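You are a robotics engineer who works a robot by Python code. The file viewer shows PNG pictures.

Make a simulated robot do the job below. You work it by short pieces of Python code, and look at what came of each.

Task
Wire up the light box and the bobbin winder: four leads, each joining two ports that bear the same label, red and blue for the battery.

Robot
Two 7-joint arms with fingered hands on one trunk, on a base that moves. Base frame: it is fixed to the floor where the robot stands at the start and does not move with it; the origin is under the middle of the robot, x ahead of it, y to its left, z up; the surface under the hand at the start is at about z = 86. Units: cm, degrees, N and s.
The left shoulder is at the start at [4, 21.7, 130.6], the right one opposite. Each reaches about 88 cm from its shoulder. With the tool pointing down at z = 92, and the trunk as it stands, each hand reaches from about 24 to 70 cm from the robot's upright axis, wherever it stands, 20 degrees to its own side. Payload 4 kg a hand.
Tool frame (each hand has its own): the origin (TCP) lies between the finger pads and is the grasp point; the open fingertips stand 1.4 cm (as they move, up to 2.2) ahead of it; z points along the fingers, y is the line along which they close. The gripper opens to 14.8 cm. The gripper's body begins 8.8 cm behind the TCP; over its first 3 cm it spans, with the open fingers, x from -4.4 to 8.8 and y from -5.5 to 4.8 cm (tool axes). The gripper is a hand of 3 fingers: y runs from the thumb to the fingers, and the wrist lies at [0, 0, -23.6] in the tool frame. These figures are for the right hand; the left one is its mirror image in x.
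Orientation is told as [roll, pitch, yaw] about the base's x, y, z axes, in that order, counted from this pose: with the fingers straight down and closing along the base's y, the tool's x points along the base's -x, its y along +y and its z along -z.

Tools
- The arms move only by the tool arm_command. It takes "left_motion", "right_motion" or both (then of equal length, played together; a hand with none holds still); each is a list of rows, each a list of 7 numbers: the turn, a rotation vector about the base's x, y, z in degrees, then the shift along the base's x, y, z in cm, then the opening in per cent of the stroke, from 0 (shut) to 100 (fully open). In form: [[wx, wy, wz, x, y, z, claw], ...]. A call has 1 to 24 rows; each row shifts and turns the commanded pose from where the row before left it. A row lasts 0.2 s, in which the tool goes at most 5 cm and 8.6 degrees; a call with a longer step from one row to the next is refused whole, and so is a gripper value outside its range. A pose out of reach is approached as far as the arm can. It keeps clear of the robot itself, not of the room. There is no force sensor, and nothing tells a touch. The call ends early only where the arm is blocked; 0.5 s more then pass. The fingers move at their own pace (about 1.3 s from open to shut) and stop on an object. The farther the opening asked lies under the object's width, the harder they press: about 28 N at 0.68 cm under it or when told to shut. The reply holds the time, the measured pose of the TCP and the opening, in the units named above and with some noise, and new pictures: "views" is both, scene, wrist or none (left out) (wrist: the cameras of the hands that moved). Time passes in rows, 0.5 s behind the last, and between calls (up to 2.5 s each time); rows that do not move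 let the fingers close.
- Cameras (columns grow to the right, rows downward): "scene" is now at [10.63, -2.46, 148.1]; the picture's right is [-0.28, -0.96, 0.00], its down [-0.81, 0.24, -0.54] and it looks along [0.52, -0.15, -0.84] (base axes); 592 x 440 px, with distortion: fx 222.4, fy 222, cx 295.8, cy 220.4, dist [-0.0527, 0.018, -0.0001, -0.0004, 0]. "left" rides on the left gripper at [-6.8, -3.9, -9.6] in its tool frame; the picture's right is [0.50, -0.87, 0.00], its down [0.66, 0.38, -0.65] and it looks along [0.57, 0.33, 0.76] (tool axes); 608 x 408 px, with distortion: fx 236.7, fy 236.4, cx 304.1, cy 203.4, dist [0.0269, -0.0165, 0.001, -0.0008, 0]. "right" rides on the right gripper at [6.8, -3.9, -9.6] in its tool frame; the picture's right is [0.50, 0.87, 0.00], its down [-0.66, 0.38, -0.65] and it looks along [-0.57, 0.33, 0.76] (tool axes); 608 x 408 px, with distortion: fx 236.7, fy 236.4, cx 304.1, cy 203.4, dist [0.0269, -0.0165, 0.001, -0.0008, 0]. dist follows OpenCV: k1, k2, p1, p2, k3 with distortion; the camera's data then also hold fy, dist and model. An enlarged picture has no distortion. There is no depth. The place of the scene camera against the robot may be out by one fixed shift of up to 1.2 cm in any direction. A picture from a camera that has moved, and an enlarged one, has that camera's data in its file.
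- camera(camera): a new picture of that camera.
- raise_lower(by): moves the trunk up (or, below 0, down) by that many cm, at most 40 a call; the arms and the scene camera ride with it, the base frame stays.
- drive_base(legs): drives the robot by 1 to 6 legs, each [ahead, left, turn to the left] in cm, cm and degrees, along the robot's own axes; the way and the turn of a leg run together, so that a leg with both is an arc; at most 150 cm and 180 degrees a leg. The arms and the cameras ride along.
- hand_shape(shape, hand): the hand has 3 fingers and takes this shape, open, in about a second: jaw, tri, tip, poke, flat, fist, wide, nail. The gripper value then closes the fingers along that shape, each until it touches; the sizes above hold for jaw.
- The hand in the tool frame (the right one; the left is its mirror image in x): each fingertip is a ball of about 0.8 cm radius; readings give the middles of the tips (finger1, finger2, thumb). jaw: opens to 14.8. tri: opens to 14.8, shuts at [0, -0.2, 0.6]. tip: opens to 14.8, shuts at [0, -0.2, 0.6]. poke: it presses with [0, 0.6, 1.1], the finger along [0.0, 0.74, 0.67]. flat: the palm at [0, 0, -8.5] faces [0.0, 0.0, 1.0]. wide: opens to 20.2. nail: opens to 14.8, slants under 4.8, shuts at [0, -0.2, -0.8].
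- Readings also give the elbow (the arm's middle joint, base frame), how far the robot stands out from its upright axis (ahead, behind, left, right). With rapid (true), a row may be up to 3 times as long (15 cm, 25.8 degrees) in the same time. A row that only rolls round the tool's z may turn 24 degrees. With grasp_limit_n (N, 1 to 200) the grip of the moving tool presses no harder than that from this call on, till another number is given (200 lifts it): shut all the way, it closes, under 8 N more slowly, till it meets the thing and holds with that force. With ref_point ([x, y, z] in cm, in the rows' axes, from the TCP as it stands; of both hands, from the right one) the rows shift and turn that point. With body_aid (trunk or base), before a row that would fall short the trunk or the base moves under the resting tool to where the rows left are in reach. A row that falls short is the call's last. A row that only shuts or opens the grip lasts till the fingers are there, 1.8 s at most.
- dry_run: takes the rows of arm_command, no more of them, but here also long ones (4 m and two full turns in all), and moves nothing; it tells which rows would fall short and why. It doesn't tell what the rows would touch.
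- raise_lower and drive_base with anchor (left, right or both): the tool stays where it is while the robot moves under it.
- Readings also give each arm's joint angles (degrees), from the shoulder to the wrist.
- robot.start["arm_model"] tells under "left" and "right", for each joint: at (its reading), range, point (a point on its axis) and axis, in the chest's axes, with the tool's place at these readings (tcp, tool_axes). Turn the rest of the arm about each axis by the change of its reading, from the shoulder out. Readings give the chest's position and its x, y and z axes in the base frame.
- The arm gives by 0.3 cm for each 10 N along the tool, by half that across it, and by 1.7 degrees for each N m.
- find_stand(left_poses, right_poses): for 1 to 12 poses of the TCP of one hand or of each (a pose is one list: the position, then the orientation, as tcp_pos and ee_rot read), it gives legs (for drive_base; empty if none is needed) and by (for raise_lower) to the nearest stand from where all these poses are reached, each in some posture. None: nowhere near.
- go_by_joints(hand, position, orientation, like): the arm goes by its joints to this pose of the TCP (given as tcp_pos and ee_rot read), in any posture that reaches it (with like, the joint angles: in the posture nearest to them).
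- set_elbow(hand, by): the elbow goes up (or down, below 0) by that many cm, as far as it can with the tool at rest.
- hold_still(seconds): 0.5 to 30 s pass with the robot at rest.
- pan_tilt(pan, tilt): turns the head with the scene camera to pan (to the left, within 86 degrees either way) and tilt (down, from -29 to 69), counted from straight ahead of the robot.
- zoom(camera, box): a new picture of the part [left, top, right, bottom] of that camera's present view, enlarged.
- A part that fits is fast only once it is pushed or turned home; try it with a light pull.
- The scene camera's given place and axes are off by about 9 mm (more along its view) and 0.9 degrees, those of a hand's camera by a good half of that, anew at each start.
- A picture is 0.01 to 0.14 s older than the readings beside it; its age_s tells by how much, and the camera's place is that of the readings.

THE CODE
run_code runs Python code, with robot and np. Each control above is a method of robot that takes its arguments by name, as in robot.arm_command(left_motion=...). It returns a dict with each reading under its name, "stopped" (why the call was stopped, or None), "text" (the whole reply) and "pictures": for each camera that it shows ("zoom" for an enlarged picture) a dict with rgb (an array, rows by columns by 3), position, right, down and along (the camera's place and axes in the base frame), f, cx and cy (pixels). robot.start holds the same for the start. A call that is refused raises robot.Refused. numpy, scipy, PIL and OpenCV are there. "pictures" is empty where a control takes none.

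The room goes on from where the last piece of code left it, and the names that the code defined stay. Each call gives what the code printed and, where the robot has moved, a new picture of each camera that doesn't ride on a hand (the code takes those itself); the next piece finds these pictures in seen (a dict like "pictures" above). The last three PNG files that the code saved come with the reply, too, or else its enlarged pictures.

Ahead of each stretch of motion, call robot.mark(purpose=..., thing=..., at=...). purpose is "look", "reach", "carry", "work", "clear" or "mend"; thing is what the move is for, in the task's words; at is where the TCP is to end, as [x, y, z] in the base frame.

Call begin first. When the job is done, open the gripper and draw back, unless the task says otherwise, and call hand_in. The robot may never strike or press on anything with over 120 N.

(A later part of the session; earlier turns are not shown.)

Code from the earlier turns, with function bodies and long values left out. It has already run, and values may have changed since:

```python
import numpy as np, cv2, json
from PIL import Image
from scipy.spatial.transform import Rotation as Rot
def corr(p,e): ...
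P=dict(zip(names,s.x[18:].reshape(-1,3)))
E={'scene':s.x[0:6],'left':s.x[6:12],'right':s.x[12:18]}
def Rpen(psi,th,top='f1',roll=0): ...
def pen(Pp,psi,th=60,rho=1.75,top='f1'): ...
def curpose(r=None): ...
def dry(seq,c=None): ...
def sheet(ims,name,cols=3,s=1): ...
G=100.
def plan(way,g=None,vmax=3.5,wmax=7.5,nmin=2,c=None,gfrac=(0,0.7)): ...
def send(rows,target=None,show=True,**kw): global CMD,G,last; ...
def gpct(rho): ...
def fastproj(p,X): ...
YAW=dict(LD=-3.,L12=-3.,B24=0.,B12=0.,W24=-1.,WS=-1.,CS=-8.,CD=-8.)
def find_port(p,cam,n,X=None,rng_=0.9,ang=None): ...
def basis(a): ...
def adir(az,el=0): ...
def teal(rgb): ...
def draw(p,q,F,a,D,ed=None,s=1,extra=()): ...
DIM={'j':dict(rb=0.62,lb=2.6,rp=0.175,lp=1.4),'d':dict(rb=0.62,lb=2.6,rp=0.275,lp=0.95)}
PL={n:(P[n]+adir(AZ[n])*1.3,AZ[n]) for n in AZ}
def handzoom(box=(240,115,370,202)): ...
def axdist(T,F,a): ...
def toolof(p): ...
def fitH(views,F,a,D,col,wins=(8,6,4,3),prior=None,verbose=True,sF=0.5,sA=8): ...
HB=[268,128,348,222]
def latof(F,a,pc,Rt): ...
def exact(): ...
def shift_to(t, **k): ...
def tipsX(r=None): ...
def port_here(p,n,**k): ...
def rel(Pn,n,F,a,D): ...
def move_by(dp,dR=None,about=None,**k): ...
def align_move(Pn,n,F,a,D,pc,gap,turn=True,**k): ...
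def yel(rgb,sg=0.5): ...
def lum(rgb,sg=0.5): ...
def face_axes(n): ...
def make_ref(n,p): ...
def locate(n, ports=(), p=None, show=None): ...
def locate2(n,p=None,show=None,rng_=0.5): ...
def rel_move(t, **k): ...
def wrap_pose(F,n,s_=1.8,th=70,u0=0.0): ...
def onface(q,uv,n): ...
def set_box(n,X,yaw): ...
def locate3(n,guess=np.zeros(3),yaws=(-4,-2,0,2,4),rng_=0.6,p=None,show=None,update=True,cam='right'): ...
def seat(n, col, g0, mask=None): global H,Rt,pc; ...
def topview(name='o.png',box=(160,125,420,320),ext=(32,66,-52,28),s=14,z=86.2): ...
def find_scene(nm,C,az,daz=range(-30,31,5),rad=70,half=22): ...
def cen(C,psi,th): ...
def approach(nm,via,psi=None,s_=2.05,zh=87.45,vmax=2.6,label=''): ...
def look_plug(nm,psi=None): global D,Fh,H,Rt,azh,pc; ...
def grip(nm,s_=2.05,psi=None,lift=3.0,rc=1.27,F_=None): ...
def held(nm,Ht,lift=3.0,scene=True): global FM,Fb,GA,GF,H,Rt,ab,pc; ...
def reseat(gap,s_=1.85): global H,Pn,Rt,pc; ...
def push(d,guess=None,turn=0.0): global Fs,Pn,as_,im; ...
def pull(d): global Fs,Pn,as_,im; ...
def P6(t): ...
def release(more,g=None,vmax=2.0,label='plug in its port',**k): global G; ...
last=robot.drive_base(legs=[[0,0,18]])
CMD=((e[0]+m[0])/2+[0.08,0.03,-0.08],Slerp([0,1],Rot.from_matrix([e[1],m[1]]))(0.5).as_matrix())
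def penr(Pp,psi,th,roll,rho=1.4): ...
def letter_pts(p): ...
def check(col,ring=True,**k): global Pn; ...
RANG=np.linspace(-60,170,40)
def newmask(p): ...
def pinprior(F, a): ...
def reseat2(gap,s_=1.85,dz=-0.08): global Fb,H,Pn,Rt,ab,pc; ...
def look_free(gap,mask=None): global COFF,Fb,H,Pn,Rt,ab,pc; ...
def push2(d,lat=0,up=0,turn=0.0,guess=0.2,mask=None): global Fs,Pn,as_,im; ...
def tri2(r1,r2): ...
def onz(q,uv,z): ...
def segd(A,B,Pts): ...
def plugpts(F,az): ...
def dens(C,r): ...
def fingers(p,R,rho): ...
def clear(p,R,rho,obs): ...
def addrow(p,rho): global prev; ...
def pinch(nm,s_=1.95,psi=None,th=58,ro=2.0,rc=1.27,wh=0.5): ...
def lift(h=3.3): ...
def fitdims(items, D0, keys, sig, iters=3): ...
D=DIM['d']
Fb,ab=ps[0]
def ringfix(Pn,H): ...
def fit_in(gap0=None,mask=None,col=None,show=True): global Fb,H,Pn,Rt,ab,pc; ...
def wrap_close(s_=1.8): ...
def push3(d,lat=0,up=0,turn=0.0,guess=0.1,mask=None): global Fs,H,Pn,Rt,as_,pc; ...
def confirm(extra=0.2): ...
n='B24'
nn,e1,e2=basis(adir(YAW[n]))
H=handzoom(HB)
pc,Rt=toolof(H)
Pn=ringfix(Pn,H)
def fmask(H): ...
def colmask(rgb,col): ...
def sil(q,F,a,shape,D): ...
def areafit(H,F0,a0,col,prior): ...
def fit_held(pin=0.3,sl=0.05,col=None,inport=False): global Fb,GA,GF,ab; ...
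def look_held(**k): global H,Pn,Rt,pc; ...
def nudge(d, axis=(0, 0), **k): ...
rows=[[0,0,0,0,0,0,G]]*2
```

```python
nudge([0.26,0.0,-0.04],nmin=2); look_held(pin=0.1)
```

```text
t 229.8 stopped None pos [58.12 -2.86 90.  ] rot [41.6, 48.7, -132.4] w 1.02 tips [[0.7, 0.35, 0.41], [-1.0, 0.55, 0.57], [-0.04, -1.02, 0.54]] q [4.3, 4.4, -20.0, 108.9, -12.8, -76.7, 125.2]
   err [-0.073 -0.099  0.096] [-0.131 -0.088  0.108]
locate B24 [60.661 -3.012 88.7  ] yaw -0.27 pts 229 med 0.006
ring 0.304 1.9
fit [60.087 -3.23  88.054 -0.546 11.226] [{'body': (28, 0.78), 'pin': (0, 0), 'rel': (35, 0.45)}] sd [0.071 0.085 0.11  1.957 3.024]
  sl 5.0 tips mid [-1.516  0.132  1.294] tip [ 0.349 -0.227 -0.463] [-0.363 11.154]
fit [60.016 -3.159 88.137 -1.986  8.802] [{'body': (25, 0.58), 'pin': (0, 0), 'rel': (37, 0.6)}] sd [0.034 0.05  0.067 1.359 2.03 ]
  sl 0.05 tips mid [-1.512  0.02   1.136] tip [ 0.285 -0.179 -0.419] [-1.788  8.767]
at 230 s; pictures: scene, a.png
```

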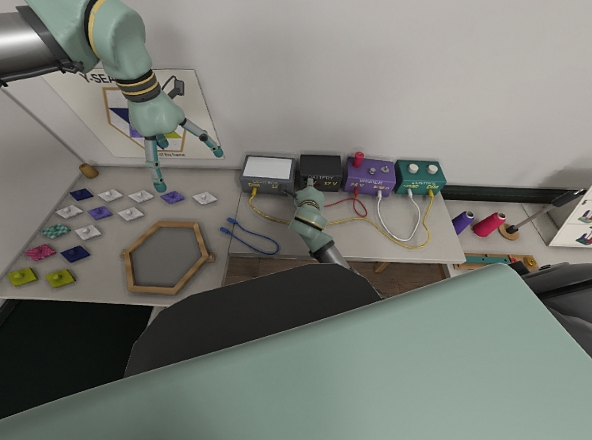

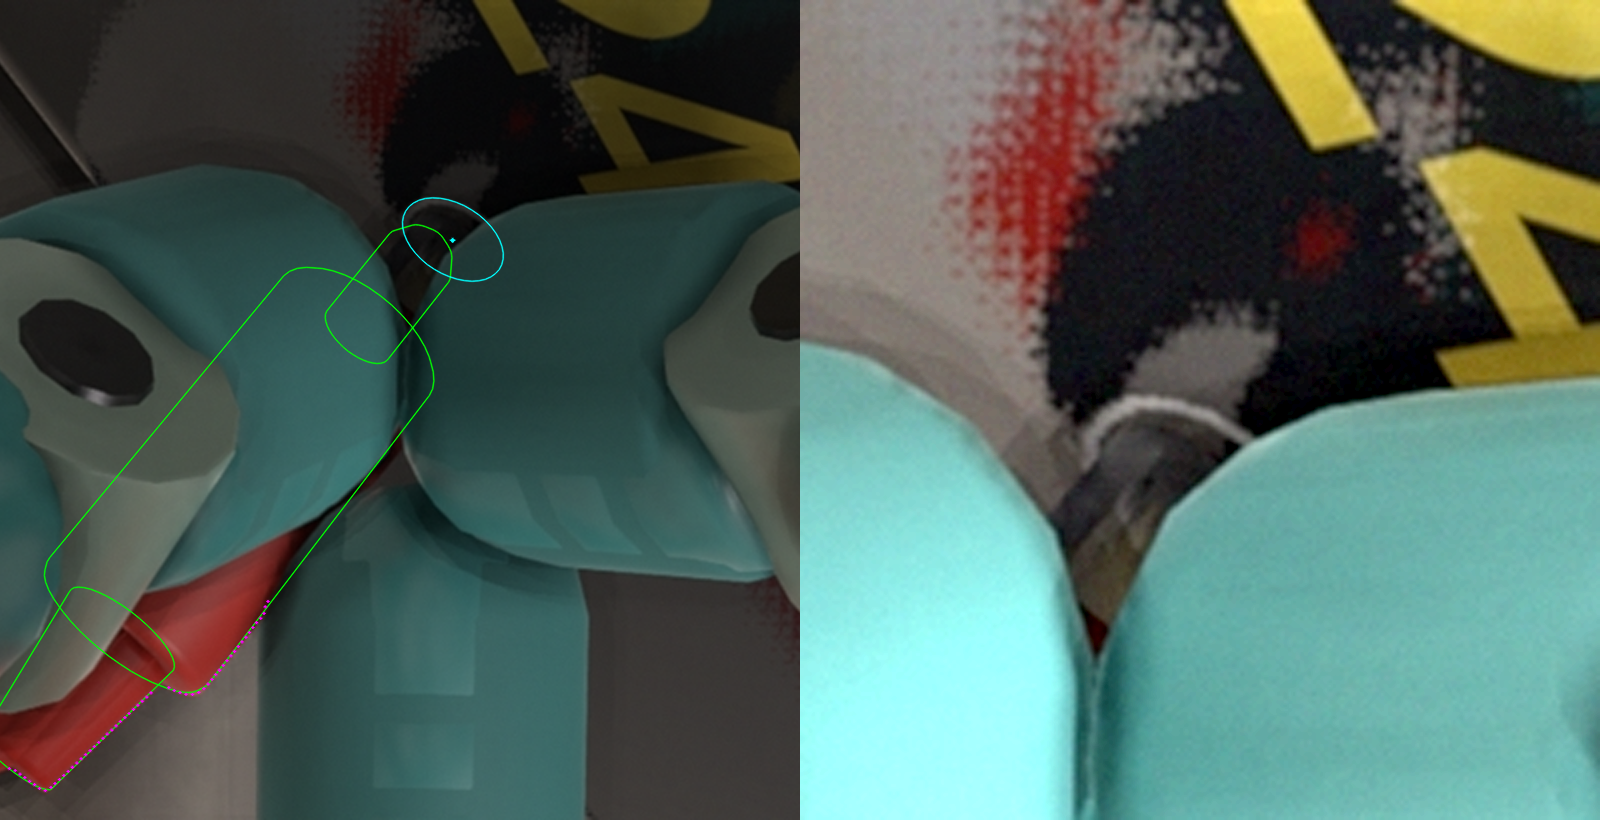

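```python
Hf=robot.camera(camera='right')['pictures']['right']; Hz=robot.zoom(camera='right',box=[200,120,400,254])['pictures']['zoom']
Image.fromarray(np.clip((cv2.resize(Hz['rgb'],None,fx=2,fy=2,interpolation=cv2.INTER_CUBIC)/150.)**0.8*255,0,255).astype(np.uint8)).save('a.png')
```

```text
at 230 s; pictures: a.png
```

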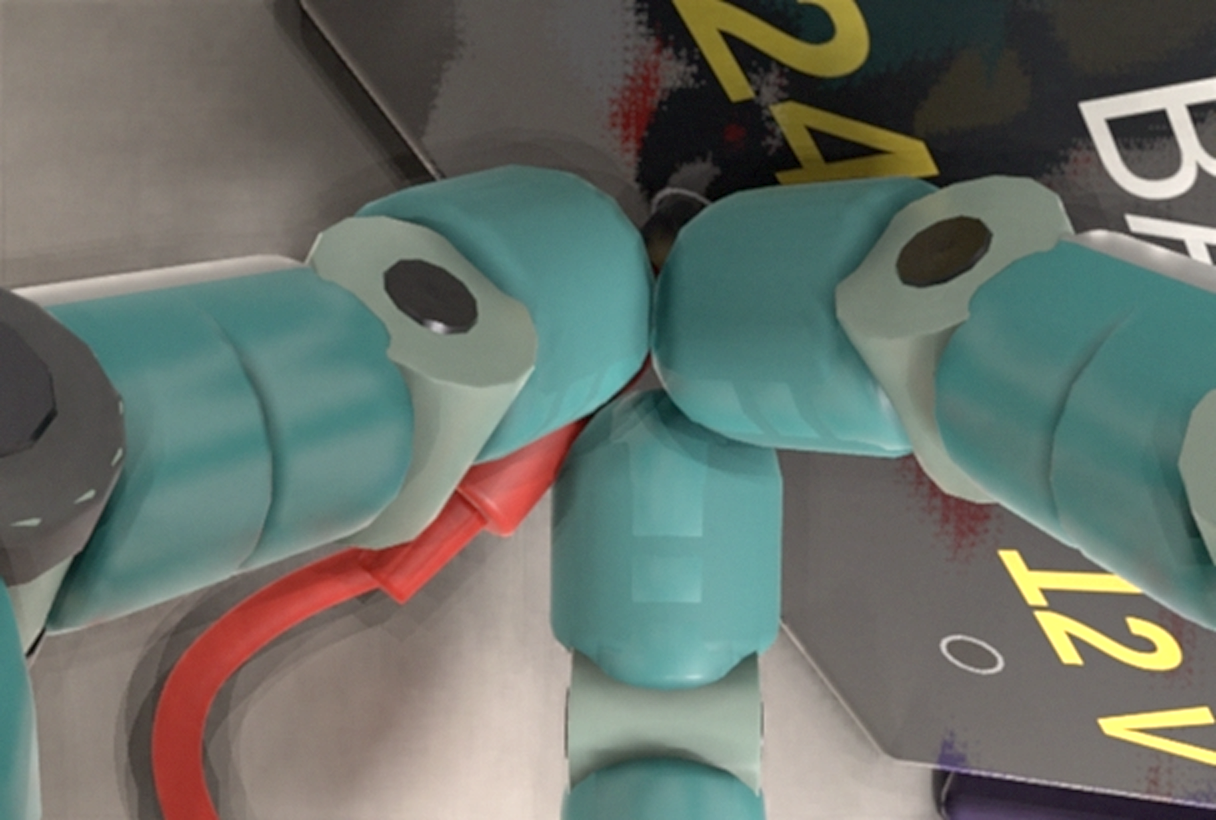

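```python
Pn=locate3(n,yaws=(-1,0,1),update=False); Hz=robot.zoom(camera='right',box=[230,140,370,234])['pictures']['zoom']; pc,Rt=toolof(Hz); Hz['fm']=fmask(Hz)*0; qz=corr(Hz,E['right'])
m=teal(Hz['rgb']); hsv=cv2.cvtColor(Hz['rgb'],cv2.COLOR_RGB2HSV); g_=Hz['rgb'].astype(int); m=((g_[...,1]>g_[...,0]+2)).astype(np.uint8); m=cv2.morphologyEx(m,cv2.MORPH_OPEN,np.ones((5,5),np.uint8)); Hz['fm']=cv2.dilate(m,np.ones((5,5),np.uint8))
def through(F,a):
    v=np.cross(Pn-F,a); return np.array([v@e1/0.06,v@e2/0.06])
a0=adir(3,20); F1,a1=areafit(Hz,Pn-a0*0.85,a0,'r',lambda F,a:np.r_[through(F,a),((Pn-F)@a-0.8)/0.15])
F2,a2,eds=fitH([(Hz,'right')],F1,a1,dict(D,lp=0.1),'r',wins=(5,3,3),sF=0.3,sA=6,prior=lambda F,a:np.tile(through(F,a),3))
print(rel(Pn,n,F1,a1,D),rel(Pn,n,F2,a2,D),(Pn-F2)@a2); T=np.array(last['right_fingertips'])@Rt.T+pc; print(axdist(T,F2,a2),F2-3.65*a2)
Image.fromarray(draw(Hz,qz,F2,a2,D,eds[0],2,extra=fastproj(qz,Pn))).save('a.png')
```

```text
locate B24 [60.664 -3.015 88.698] yaw -0.27 pts 229 med 0.006
fit [59.963 -3.056 88.406  4.756 20.955] [{'body': (30, 0.58), 'pin': (0, 0), 'rel': (35, 0.38)}] sd [0.023 0.031 0.041 2.05  2.813]
(array([0.177, 0.064, 0.032]), array([ 3.649, 18.526])) (array([0.175, 0.032, 0.043]), array([ 4.6  , 20.491])) 0.7595040943715061
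[[-0.323  0.149  2.123  2.129]
 [-1.395 -0.804  1.176  1.425]
 [-1.167  1.021  1.139  1.53 ]] [56.567 -3.339 87.1  ]
at 230 s; pictures: a.png
```

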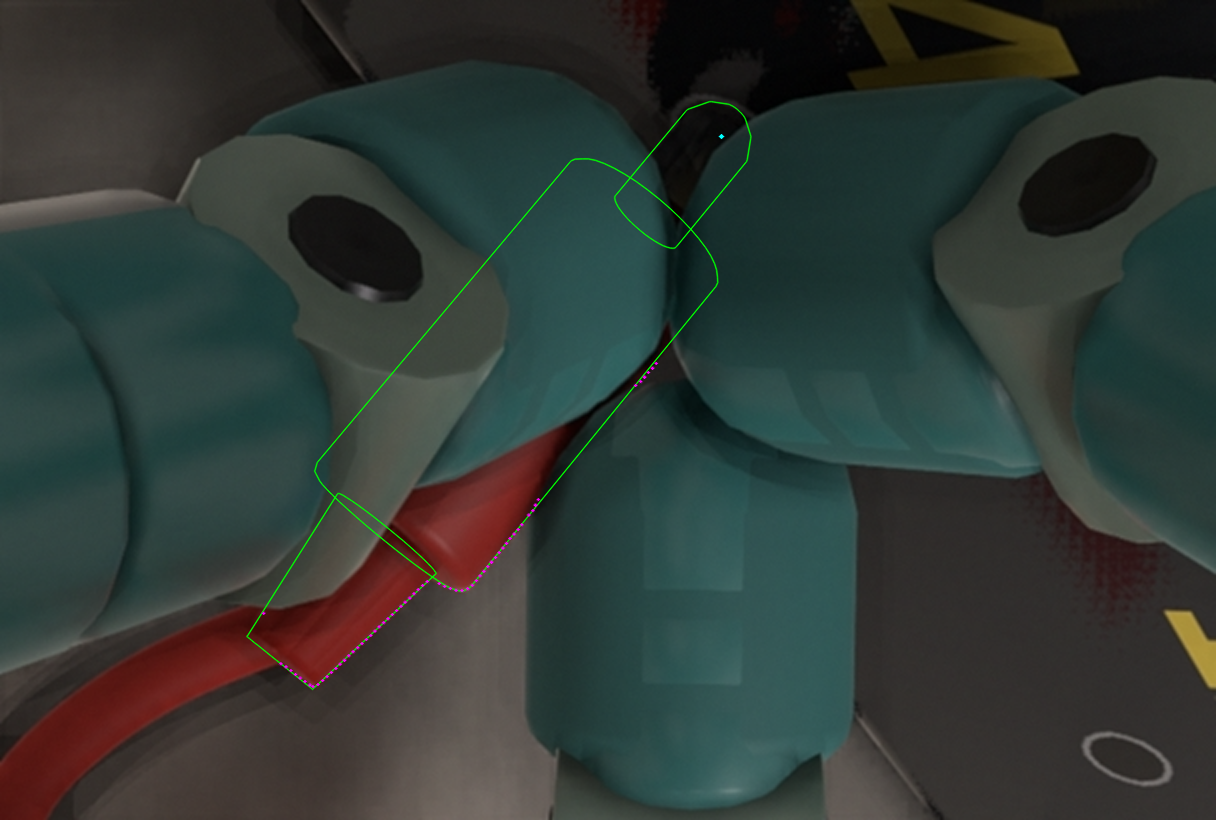

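```python
a_=adir(4,20); F_=(F1+F2)/2; _,l_,u_=basis(a_); c=F_-1.6*a_+0.22*u_; t=cen(c,2,64); m=curpose(); tg=(m[0]*0.5+pc*0.5+t[0]-pc,t[1]); print(tg[0]-CMD[0])
rows,_=plan([tg],g=gpct(2.0),vmax=0.4,wmax=3,gfrac=(-1,0)); rows=[[0,0,0,0,0,0,gpct(2.0)]]+rows
if 'every row' in robot.dry_run(right_motion=rows)['text']:
    robot.mark(purpose='mend',thing='second red plug, hanging by its pin in the battery port',at=[float(v) for v in tg[0]])
    send(rows,tg)
    Hz=robot.zoom(camera='right',box=[230,125,390,233])['pictures']['zoom']; Image.fromarray(np.clip((cv2.resize(Hz['rgb'],None,fx=2,fy=2,interpolation=cv2.INTER_CUBIC)/150.)**0.8*255,0,255).astype(np.uint8)).save('a.png')
```

```text
[-0.364 -0.324 -1.464]
t 232.1 stopped None pos [57.75 -3.14 88.52] rot [46.0, 50.9, -124.9] w 2.5 tips [[1.73, 0.99, 0.64], [-1.76, 1.02, 0.63], [0.02, -1.97, 0.58]] q [2.1, 9.5, -23.1, 107.4, -16.8, -68.0, 128.0]
   err [-0.079 -0.055  0.08 ] [-0.278 -0.027  0.085]
at 232 s; pictures: scene, a.png
```

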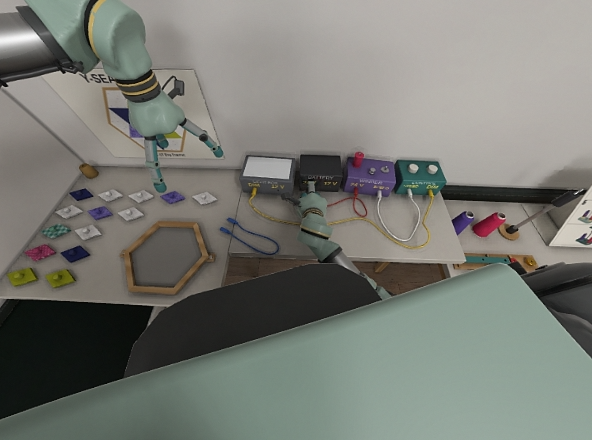

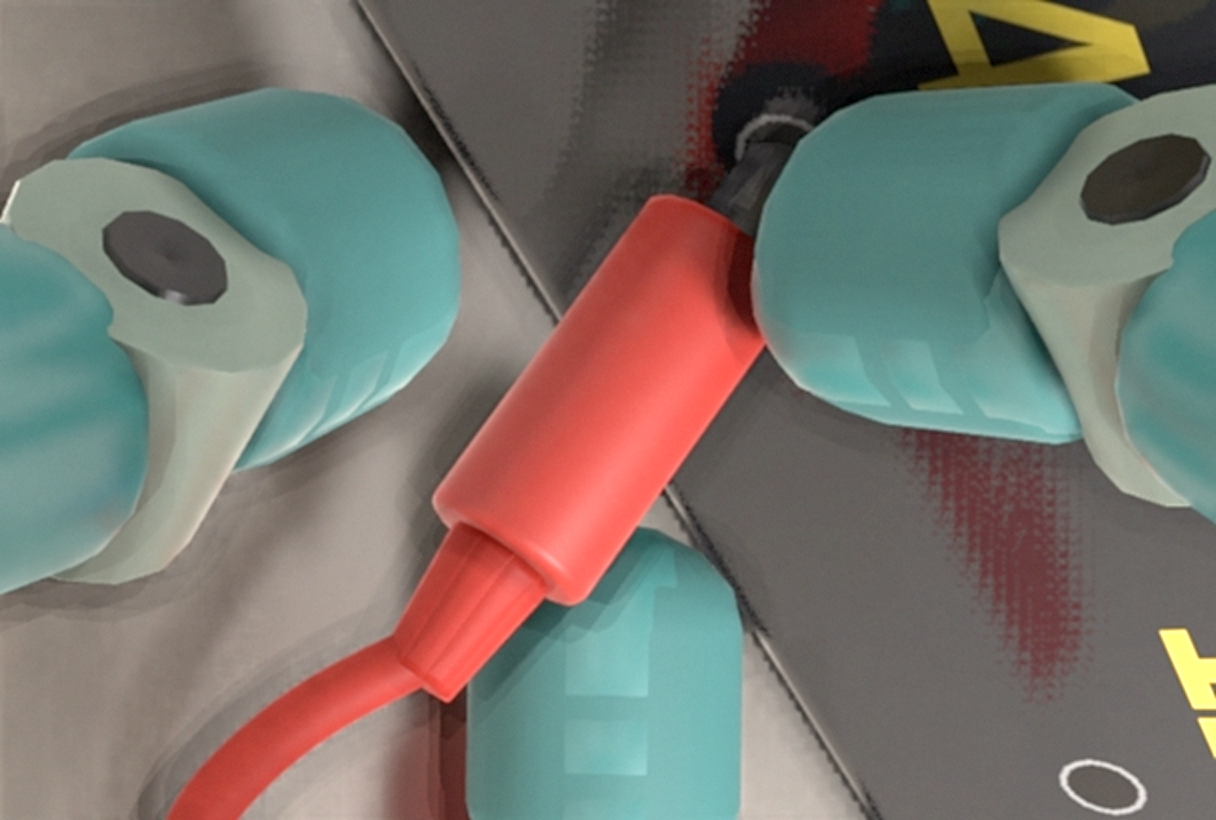

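```python
Pn=locate3(n,yaws=(-1,0,1),update=False); H=handzoom(HB); pc,Rt=toolof(H); Pn=ringfix(Pn,H); H['fm']=fmask(H); q=corr(H,E['right'])
a0=adir(4,20); F1,a1=areafit(H,Pn-a0*0.8,a0,'r',lambda F,a:np.r_[through(F,a)])
Fb,ab,eds=fitH([(H,'right')],F1,a1,dict(D,lp=0.1),'r',wins=(5,3,3),sF=0.3,sA=6,prior=lambda F,a:np.tile(through(F,a),2))
print(rel(Pn,n,Fb,ab,D),(Pn-Fb)@ab); T=np.array(last['right_fingertips'])@Rt.T+pc; print(axdist(T,Fb,ab),axdist((pc+Rt@[0,0,.6])[None],Fb,ab),axdist((pc+Rt@[0,0,.6])[None],Pn,nn))
Image.fromarray(draw(H,q,Fb,ab,D,eds[0],2,extra=fastproj(q,Pn))).save('a.png')
```

```text
locate B24 [60.544 -2.859 88.788] yaw -0.05 pts 309 med 0.005
fit [59.73  -2.996 88.539 11.895 22.217] [{'body': (167, 0.23), 'pin': (0, 0), 'rel': (51, 0.83)}] sd [0.01  0.009 0.012 0.648 0.725]
(array([0.038, 0.043, 0.107]), array([11.092, 21.665])) 0.8573543865326096
[[-0.025 -0.032  1.517  1.517]
 [-2.539 -1.558 -0.363  1.599]
 [-1.983  1.873 -0.539  1.949]] [[-1.527  0.11   0.214  0.241]] [[-2.298 -0.344 -0.628  0.716]]
at 232 s; pictures: a.png
```

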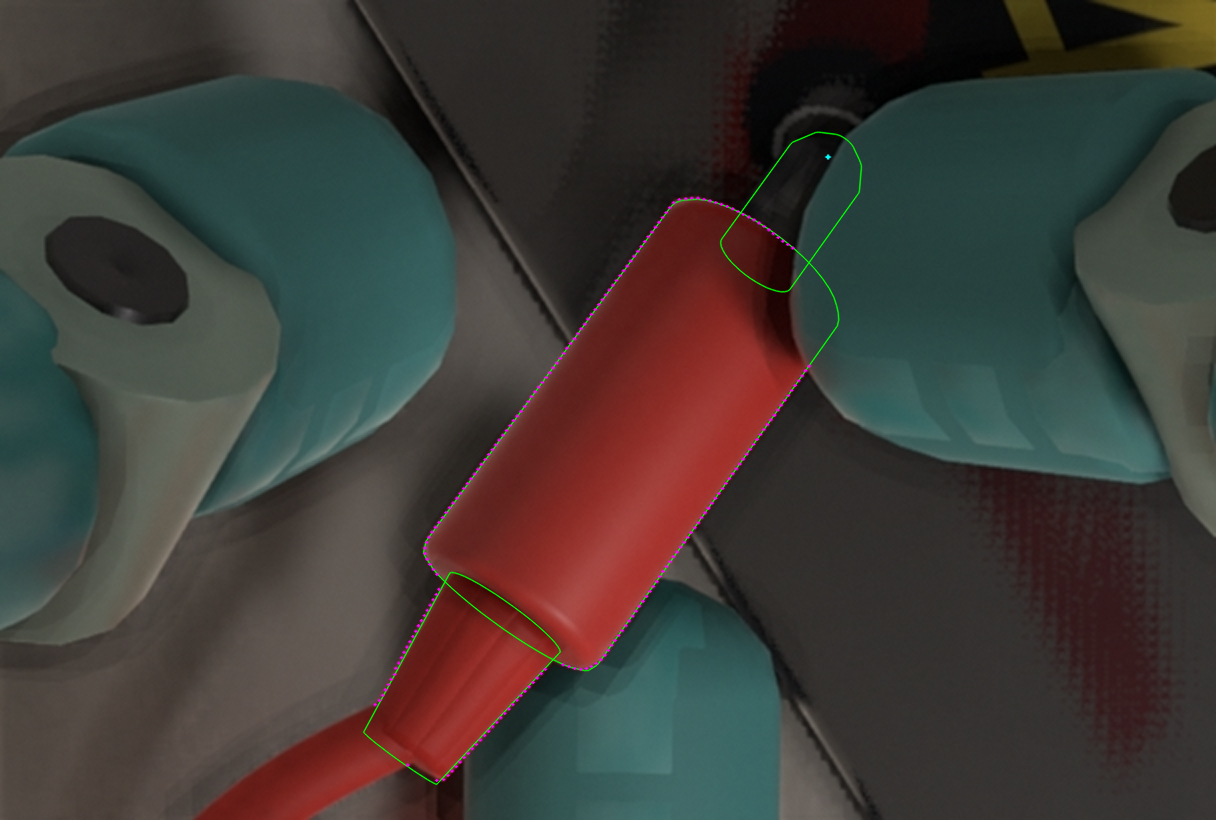

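```python
_,l_,u_=basis(ab); dp=-l_*0.13+u_*0.08+nn*0.08; dR=Rot.from_rotvec([0,0,np.radians(4)]).as_matrix(); ab_=Rt@[0,0,.6]
tg=(CMD[0]+dp+(dR-np.eye(3))@(-ab_),dR@CMD[1])
rows,_=plan([tg],g=gpct(2.0),vmax=0.3,wmax=2.5,nmin=2); rows+=[[0,0,0,0,0,0,0.]]+[[0,0,0,0,0,0,0.]]
send(rows,tg,grasp_limit_n=7)
Pn=locate3(n,yaws=(-1,0,1),update=False); H=handzoom(HB); pc,Rt=toolof(H); GF,GA=Rt.T@(Fb-pc),Rt.T@adir(8,14); Pn=ringfix(Pn,H); fit_held(pin=0.1,sl=0.1)
T=np.array(last['right_fingertips'])@Rt.T+pc; print(axdist(T,Fb,ab),axdist((pc+Rt@[0,0,.6])[None],Pn,nn))
```

```text
t 234.0 stopped None pos [57.81 -3.27 88.64] rot [46.0, 51.1, -120.9] w 1.61 tips [[1.3, 0.62, 0.57], [-1.07, 0.61, 0.52], [-0.04, -1.33, 0.4]] q [1.9, 13.1, -23.7, 108.6, -12.9, -65.3, 125.7]
   err [-0.099 -0.014  0.125] [-0.104 -0.149  0.084]
locate B24 [60.498 -2.846 88.801] yaw -0.16 pts 337 med 0.004
fit [59.63  -2.979 88.558 11.502 21.071] [{'body': (96, 0.24), 'pin': (0, 0), 'rel': (53, 0.68)}] sd [0.013 0.011 0.015 1.209 1.567]
  sl 5.0 tips mid [-2.006  0.013 -0.153] tip [-0.009  0.042  0.096] [10.822 20.6  ]
fit [59.635 -2.988 88.541 10.665 19.825] [{'body': (96, 0.27), 'pin': (0, 0), 'rel': (53, 0.59)}] sd [0.018 0.016 0.027 1.038 1.35 ]
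  sl 0.1 tips mid [-2.    -0.004 -0.179] tip [0.006 0.022 0.059] [10.138 19.432]
[[-0.417 -0.002  1.202  1.202]
 [-2.013 -1.104 -0.161  1.115]
 [-1.987  1.096 -0.198  1.113]] [[-2.233 -0.478 -0.574  0.747]]
at 234 s; pictures: scene, a.png
```

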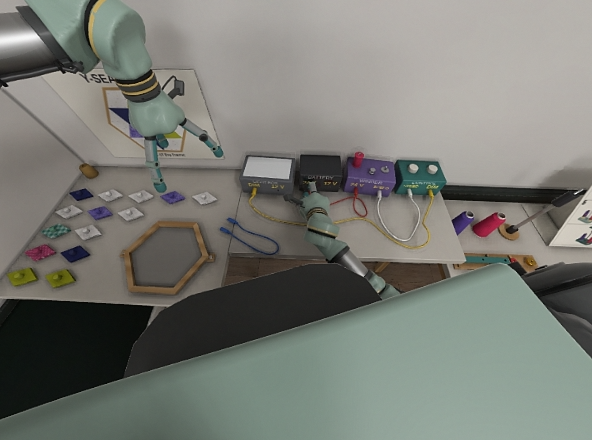

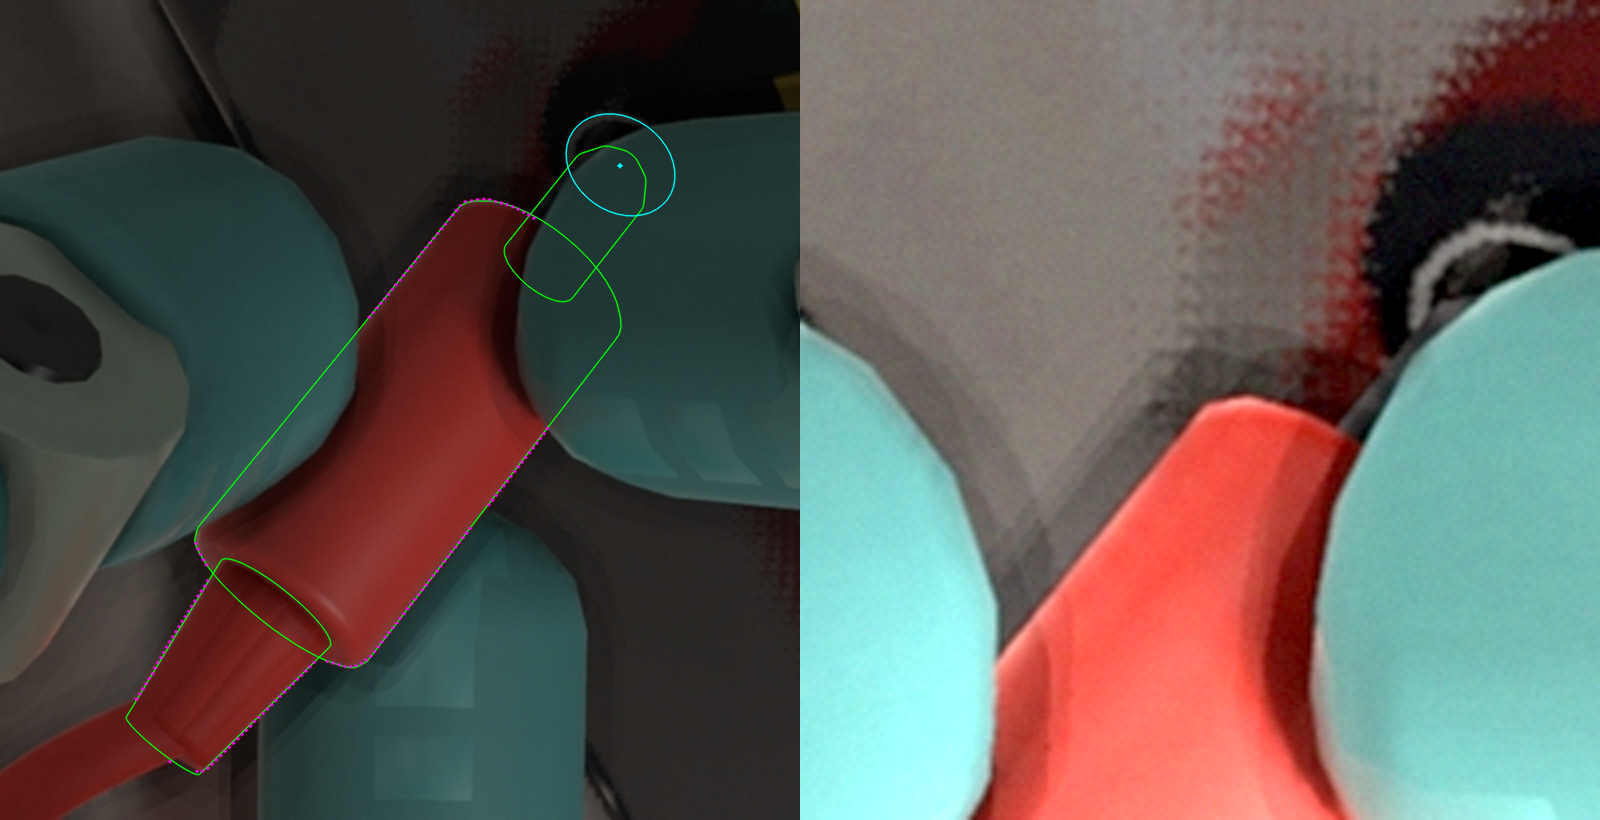

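```python
M=(T[1]+T[2])/2; o=axdist(M[None],Pn,nn)[0,:3]; print(o)
tgt=np.array([-2.62,0.0,-0.2]); dp=nn*(tgt[0]-o[0])+e1*(tgt[1]-o[1])+e2*(tgt[2]-o[2])
dR=Rpen(YAW[n]-1,68)@CMD[1].T; print(dp,np.degrees(Rot.from_matrix(dR).as_rotvec()))
robot.mark(purpose='work',thing='second red plug into the battery 24 V port',at=[float(v) for v in CMD[0]+dp+nn*0.9])
move_by(dp,dR,about=M-pc,vmax=0.25,wmax=2,nmin=4)
Pn=locate3(n,yaws=(-1,0,1),update=False); H=handzoom(HB); pc,Rt=toolof(H); GF,GA=Rt.T@(Pn-nn*0.75-pc),Rt.T@adir(0,0); fit_held(pin=0.1,sl=0.1)
T=np.array(last['right_fingertips'])@Rt.T+pc; print(axdist(T,Fb,ab),axdist((pc+Rt@[0,0,.6])[None],Pn,nn))
```

```text
[-2.65  -0.491 -1.107]
[0.031 0.491 0.907] [ 0.168 -3.999 -7.173]
t 236.0 stopped None pos [57.82 -2.85 89.27] rot [51.2, 53.1, -123.9] w 1.49 tips [[0.89, 0.46, 0.4], [-1.12, 0.57, 0.45], [0.01, -1.33, 0.57]] q [1.4, 6.4, -22.6, 105.9, -25.7, -65.9, 131.1]
   err [-0.06  -0.101 -0.141] [-0.307  0.106  0.141]
locate B24 [60.605 -3.107 88.847] yaw -0.21 pts 300 med 0.005
fit [59.776 -3.072 88.876 -0.289  2.763] [{'body': (81, 0.26), 'pin': (0, 0), 'rel': (40, 0.98)}] sd [0.028 0.015 0.015 0.467 0.639]
  sl 5.0 tips mid [-1.804 -0.052 -0.341] tip [0.109 0.03  0.074] [-0.113  2.762]
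fit [59.777 -3.073 88.878 -0.271  2.865] [{'body': (80, 0.25), 'pin': (0, 0), 'rel': (39, 0.98)}] sd [0.027 0.015 0.014 0.454 0.617]
  sl 0.1 tips mid [-1.806 -0.051 -0.34 ] tip [0.11  0.029 0.078] [-0.094  2.864]
[[-1.198 -0.054  1.221  1.222]
 [-1.884 -1.155 -0.319  1.198]
 [-1.728  1.053 -0.361  1.113]] [[-2.28  -0.071  0.188  0.201]]
at 236 s; pictures: scene, a.png
```

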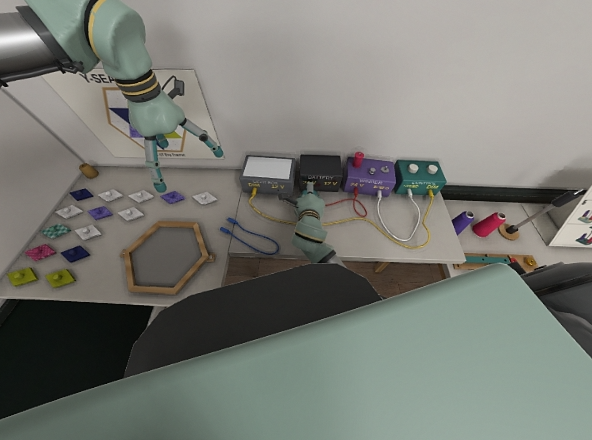

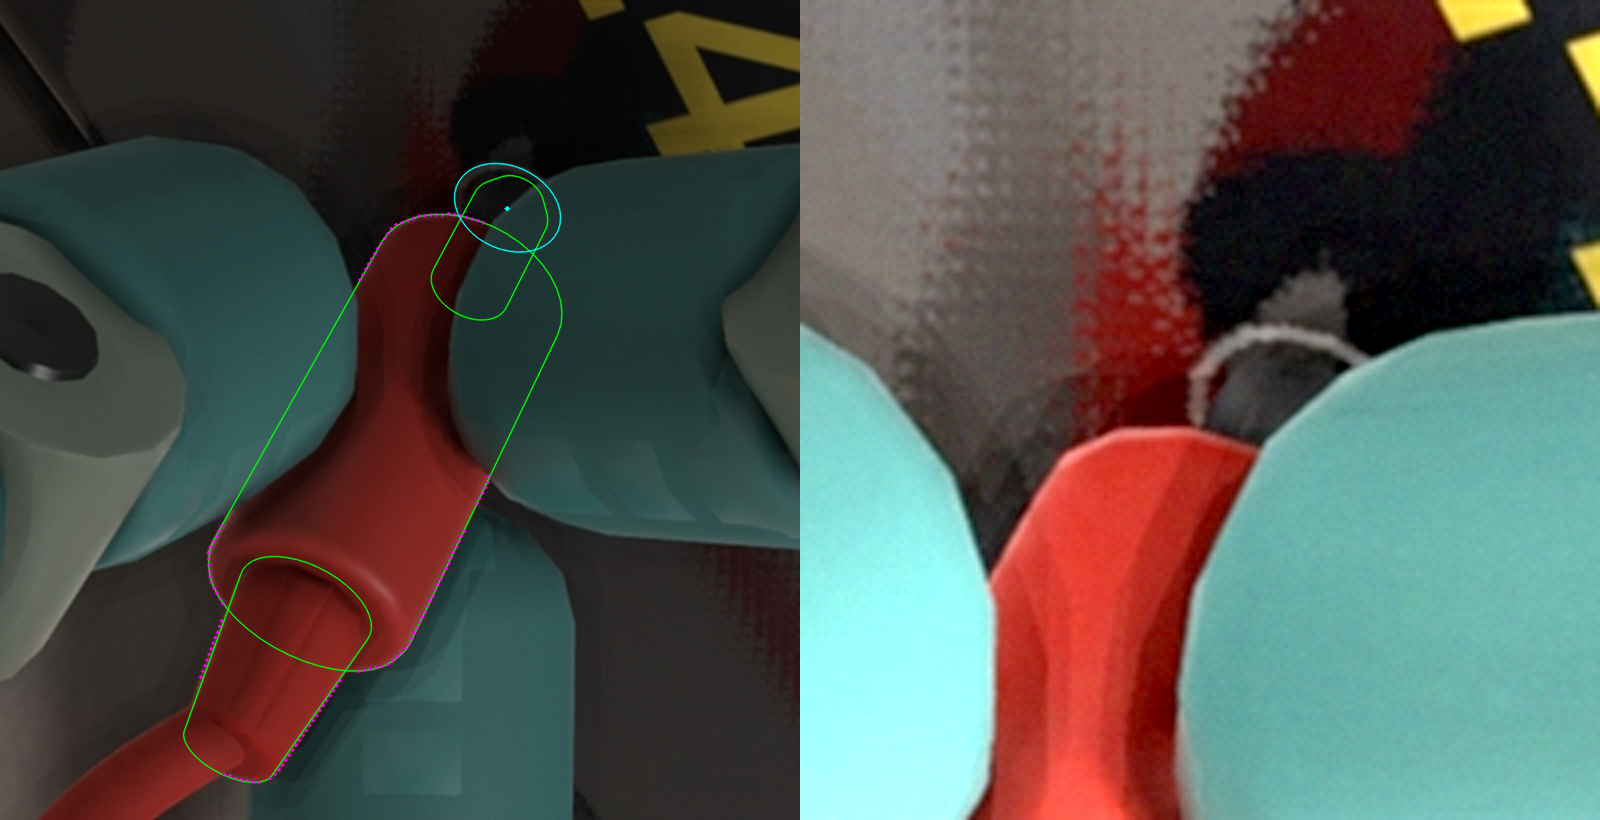

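```python
move_by(nn*0.55,vmax=0.2,nmin=3,kw=dict(grasp_limit_n=13))
Pn=locate3(n,yaws=(-1,0,1),update=False); H=handzoom(HB); pc,Rt=toolof(H); g=fit_in()
print('lag',axdist(CMD[0][None],curpose()[0],nn)[0,:3],'centre',axdist((pc+Rt@[0,0,.6])[None],Pn,nn)[0,:3])
```

```text
t 237.4 stopped None pos [58.14 -2.74 89.41] rot [51.3, 53.1, -123.9] w 1.47 tips [[0.8, 0.33, 0.31], [-1.09, 0.44, 0.49], [0.0, -1.27, 0.48]] q [2.3, 7.0, -23.2, 105.3, -25.2, -66.4, 131.8]
   err [-0.29   0.01  -0.001] [-0.341  0.057  0.061]
locate B24 [60.595 -2.865 88.773] yaw -0.17 pts 296 med 0.005
fit [60.05  -2.829 88.806 -1.141  1.621] [{'body': (73, 0.3), 'pin': (0, 0), 'rel': (38, 0.95)}] sd [0.029 0.016 0.016 0.466 0.612]
tip, axis [0.394 0.019 0.06 ] [-0.964  1.621] gap 0.55
[[-1.296  0.038  1.176  1.177]
 [-1.765 -1.012 -0.338  1.067]
 [-1.739  1.014 -0.266  1.049]]
lag [ 0.29  -0.01   0.001] centre [-1.928 -0.024  0.269]
at 237 s; pictures: scene, a.png
```

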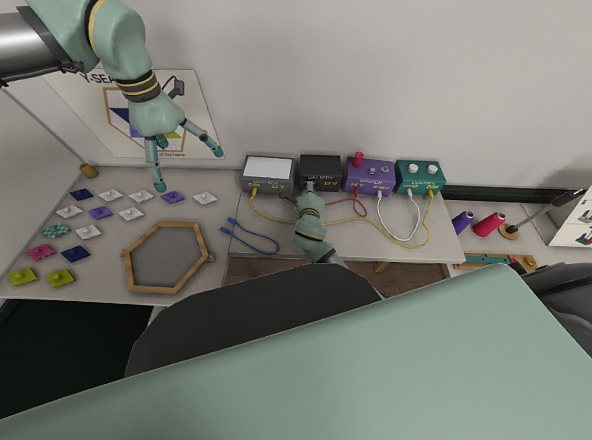

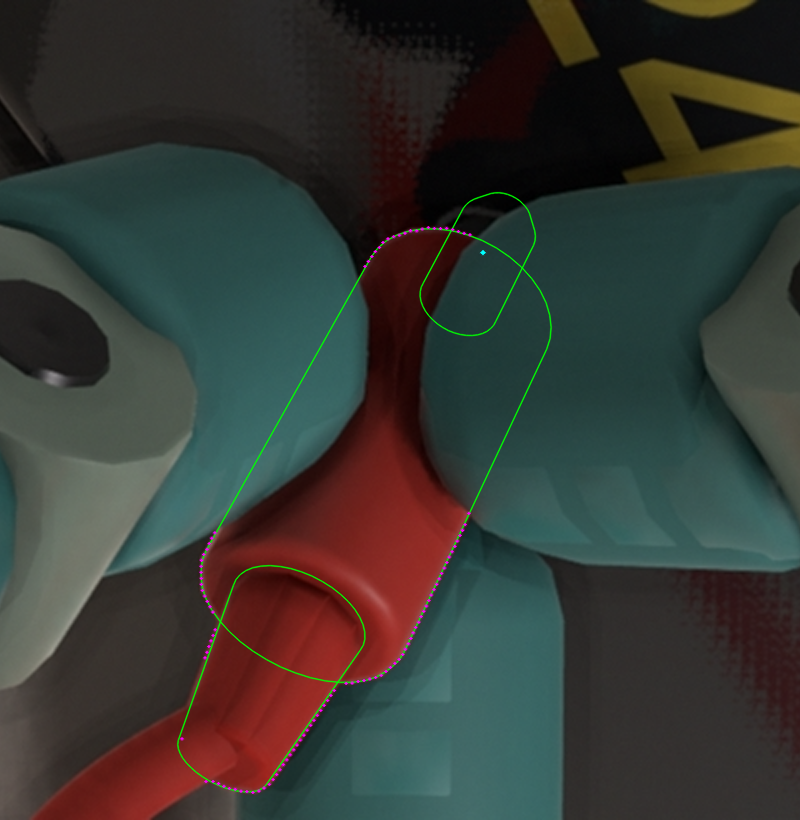

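```python
move_by(nn*0.8,vmax=0.25,nmin=3,kw=dict(grasp_limit_n=15))
Pn=locate3(n,yaws=(-1,0,1),update=False); H=handzoom(HB); pc,Rt=toolof(H); g=fit_in()
print('lag',axdist(CMD[0][None],curpose()[0],nn)[0,:3],'centre',axdist((pc+Rt@[0,0,.6])[None],Pn,nn)[0,:3])
```

```text
t 238.7 stopped None pos [58.67 -2.75 89.44] rot [51.2, 53.1, -123.9] w 1.49 tips [[0.77, 0.33, 0.24], [-1.17, 0.57, 0.44], [0.07, -1.21, 0.38]] q [3.0, 7.0, -22.9, 104.5, -24.6, -66.1, 131.5]
   err [-0.56   0.003  0.029] [-0.307  0.106  0.141]
locate B24 [60.537 -3.077 88.932] yaw -0.33 pts 216 med 0.006
fit [60.481 -3.032 89.    -0.836 -0.273] [{'body': (73, 0.34), 'pin': (0, 0), 'rel': (31, 1.01)}] sd [0.024 0.014 0.019 0.414 0.421]
tip, axis [0.883 0.034 0.064] [-0.66  -0.273] gap 0.06
[[-1.391  0.075  1.154  1.157]
 [-1.795 -1.11  -0.36   1.166]
 [-1.77   1.053 -0.18   1.068]]
lag [ 0.56  -0.001 -0.029] centre [-1.424  0.031  0.324]
at 239 s; pictures: scene, a.png
```

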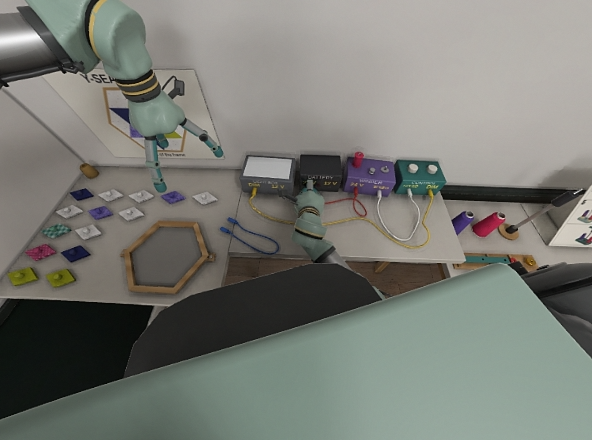

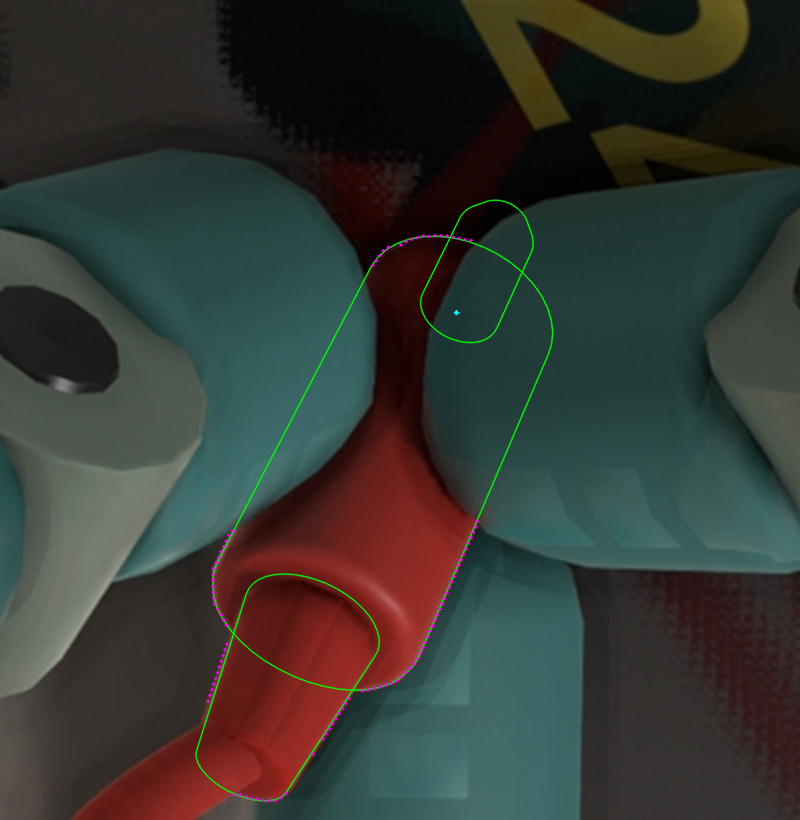

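```python
robot.mark(purpose='work',thing='light pull on the plug',at=[float(v) for v in CMD[0]-nn*0.78])
g=push3(-0.78,guess=0.0)
```

```text
t 239.8 stopped None pos [58.7  -2.77 89.43] rot [51.4, 53.3, -123.7] w 1.41 tips [[0.77, 0.33, 0.24], [-0.98, 0.66, 0.5], [-0.05, -1.28, 0.52]] q [2.6, 6.9, -22.8, 104.9, -25.1, -65.9, 131.4]
   err [ 0.25  -0.019  0.019] [-0.208 -0.105  0.181]
locate B24 [60.67  -3.043 88.932] yaw -1.04 pts 217 med 0.006
fit [60.641 -3.031 88.984  0.189  0.045] [{'body': (71, 0.35), 'pin': (0, 0), 'rel': (33, 0.91)}] sd [0.028 0.015 0.015 0.474 0.575]
tip, axis [0.91  0.031 0.053] [1.234 0.045] gap 0.03
[[-1.519  0.081  1.172  1.175]
 [-1.815 -1.08  -0.17   1.093]
 [-1.806  1.065 -0.342  1.118]]
lag [-0.25  0.01 -0.02] hand yaw -1.3 box moved [ 0.23 -0.25  0.  ] centre [-1.53  -0.044  0.318]
at 240 s; pictures: scene, a.png
```

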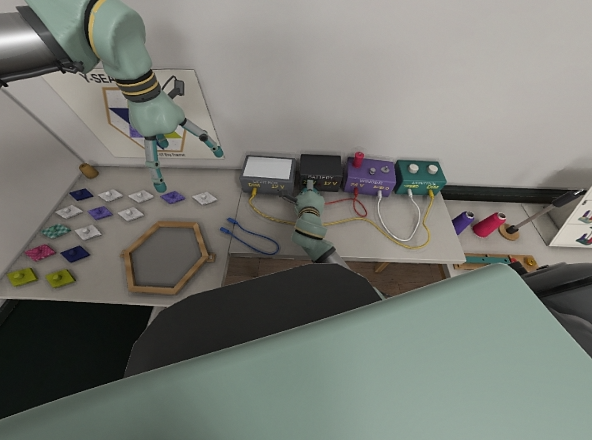

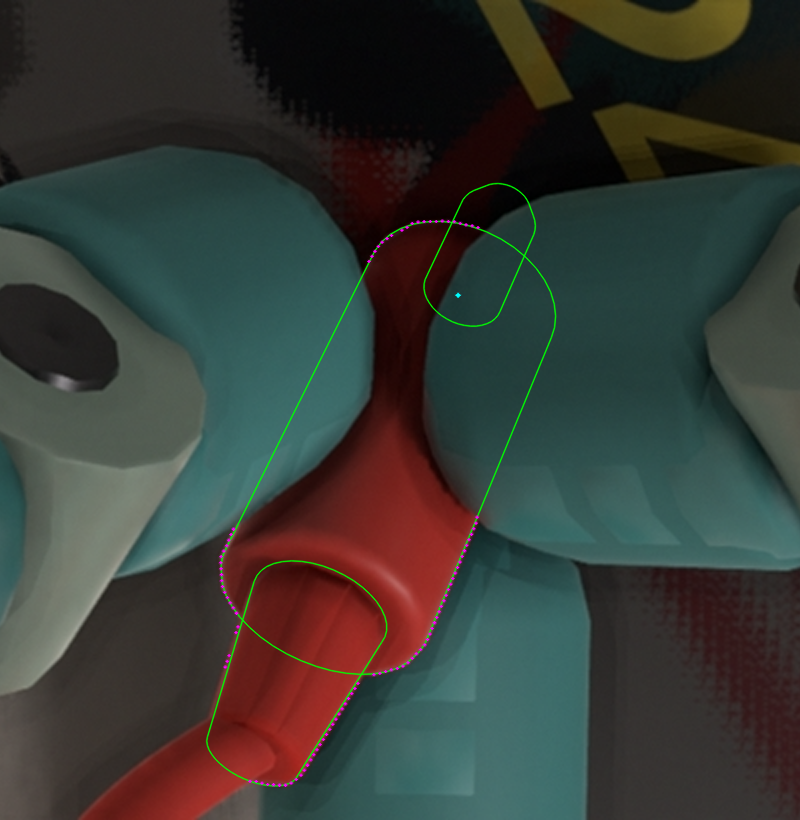

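```python
set_box('B24',np.array([60.5,-2.9,88.95]),-0.2); print({k:(P[k].round(2),round(YAW[k],1)) for k in YAW})
D=DIM['d']
i1=find_scene('b1',[47.0,22.0],65,daz=range(-10,11,5),rad=30,half=24); i2=find_scene('b2',[43.4,23.7],67,daz=range(-10,11,5),rad=30,half=24)
sheet([i1,i2],'a.png',2); topview('b.png',box=(190,160,340,271),ext=(32,62,-6,32),s=28)
F,az=PL['b1']; Pq=F-2.0*adir(az)
nn=adir(YAW[n]); c=CMD[0]+CMD[1]@[0,0,.6]
seq=[cen(c-nn*1.5+[0,0,1.2],YAW[n],66),cen(c-nn*4+[0,0,4.5],YAW[n]+3,60),cen([49,9,94.5],40,57),pen([Pq[0],Pq[1],89.6],70,55,rho=2.2),pen([Pq[0],Pq[1],86.6],70,55,rho=2.2),cen([49,12,93],40,58),cen([52,-3,93.5],10,60),cen([54,-15.5,92.5],-5,60),cen([57,-9.75,90],0,60),cen([58.8,-9.75,88.95],0,70)]
print(dry(seq,CMD))
```

```text
{'LD': (array([58.75, 15.58, 88.94]), np.float64(-3.3)), 'L12': (array([58.29,  7.58, 88.95]), np.float64(-3.3)), 'B24': (array([60.5 , -2.9 , 88.96]), -0.2), 'B12': (array([60.48, -9.91, 88.95]), -0.2), 'W24': (array([ 60.32, -18.93,  88.95]), np.float64(-6.0)), 'WS': (array([ 59.48, -26.9 ,  88.95]), np.float64(-6.0)), 'CS': (array([ 60.74, -37.32,  88.95]), np.float64(0.5)), 'CD': (array([ 60.8 , -44.71,  88.95]), np.float64(0.5))}
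b1 [47.664 22.947 86.55 ] 65.0 47 0.21
b2 [44.007 24.657 86.55 ] 67.0 47 0.32
every row is in reach
right fingertips at the last pose, as now bent (base frame): [[58.6, -9.8, 89.9], [58.4, -10.9, 88.4], [58.4, -8.7, 88.3]]
at 240 s; pictures: scene, a.png, b.png
```

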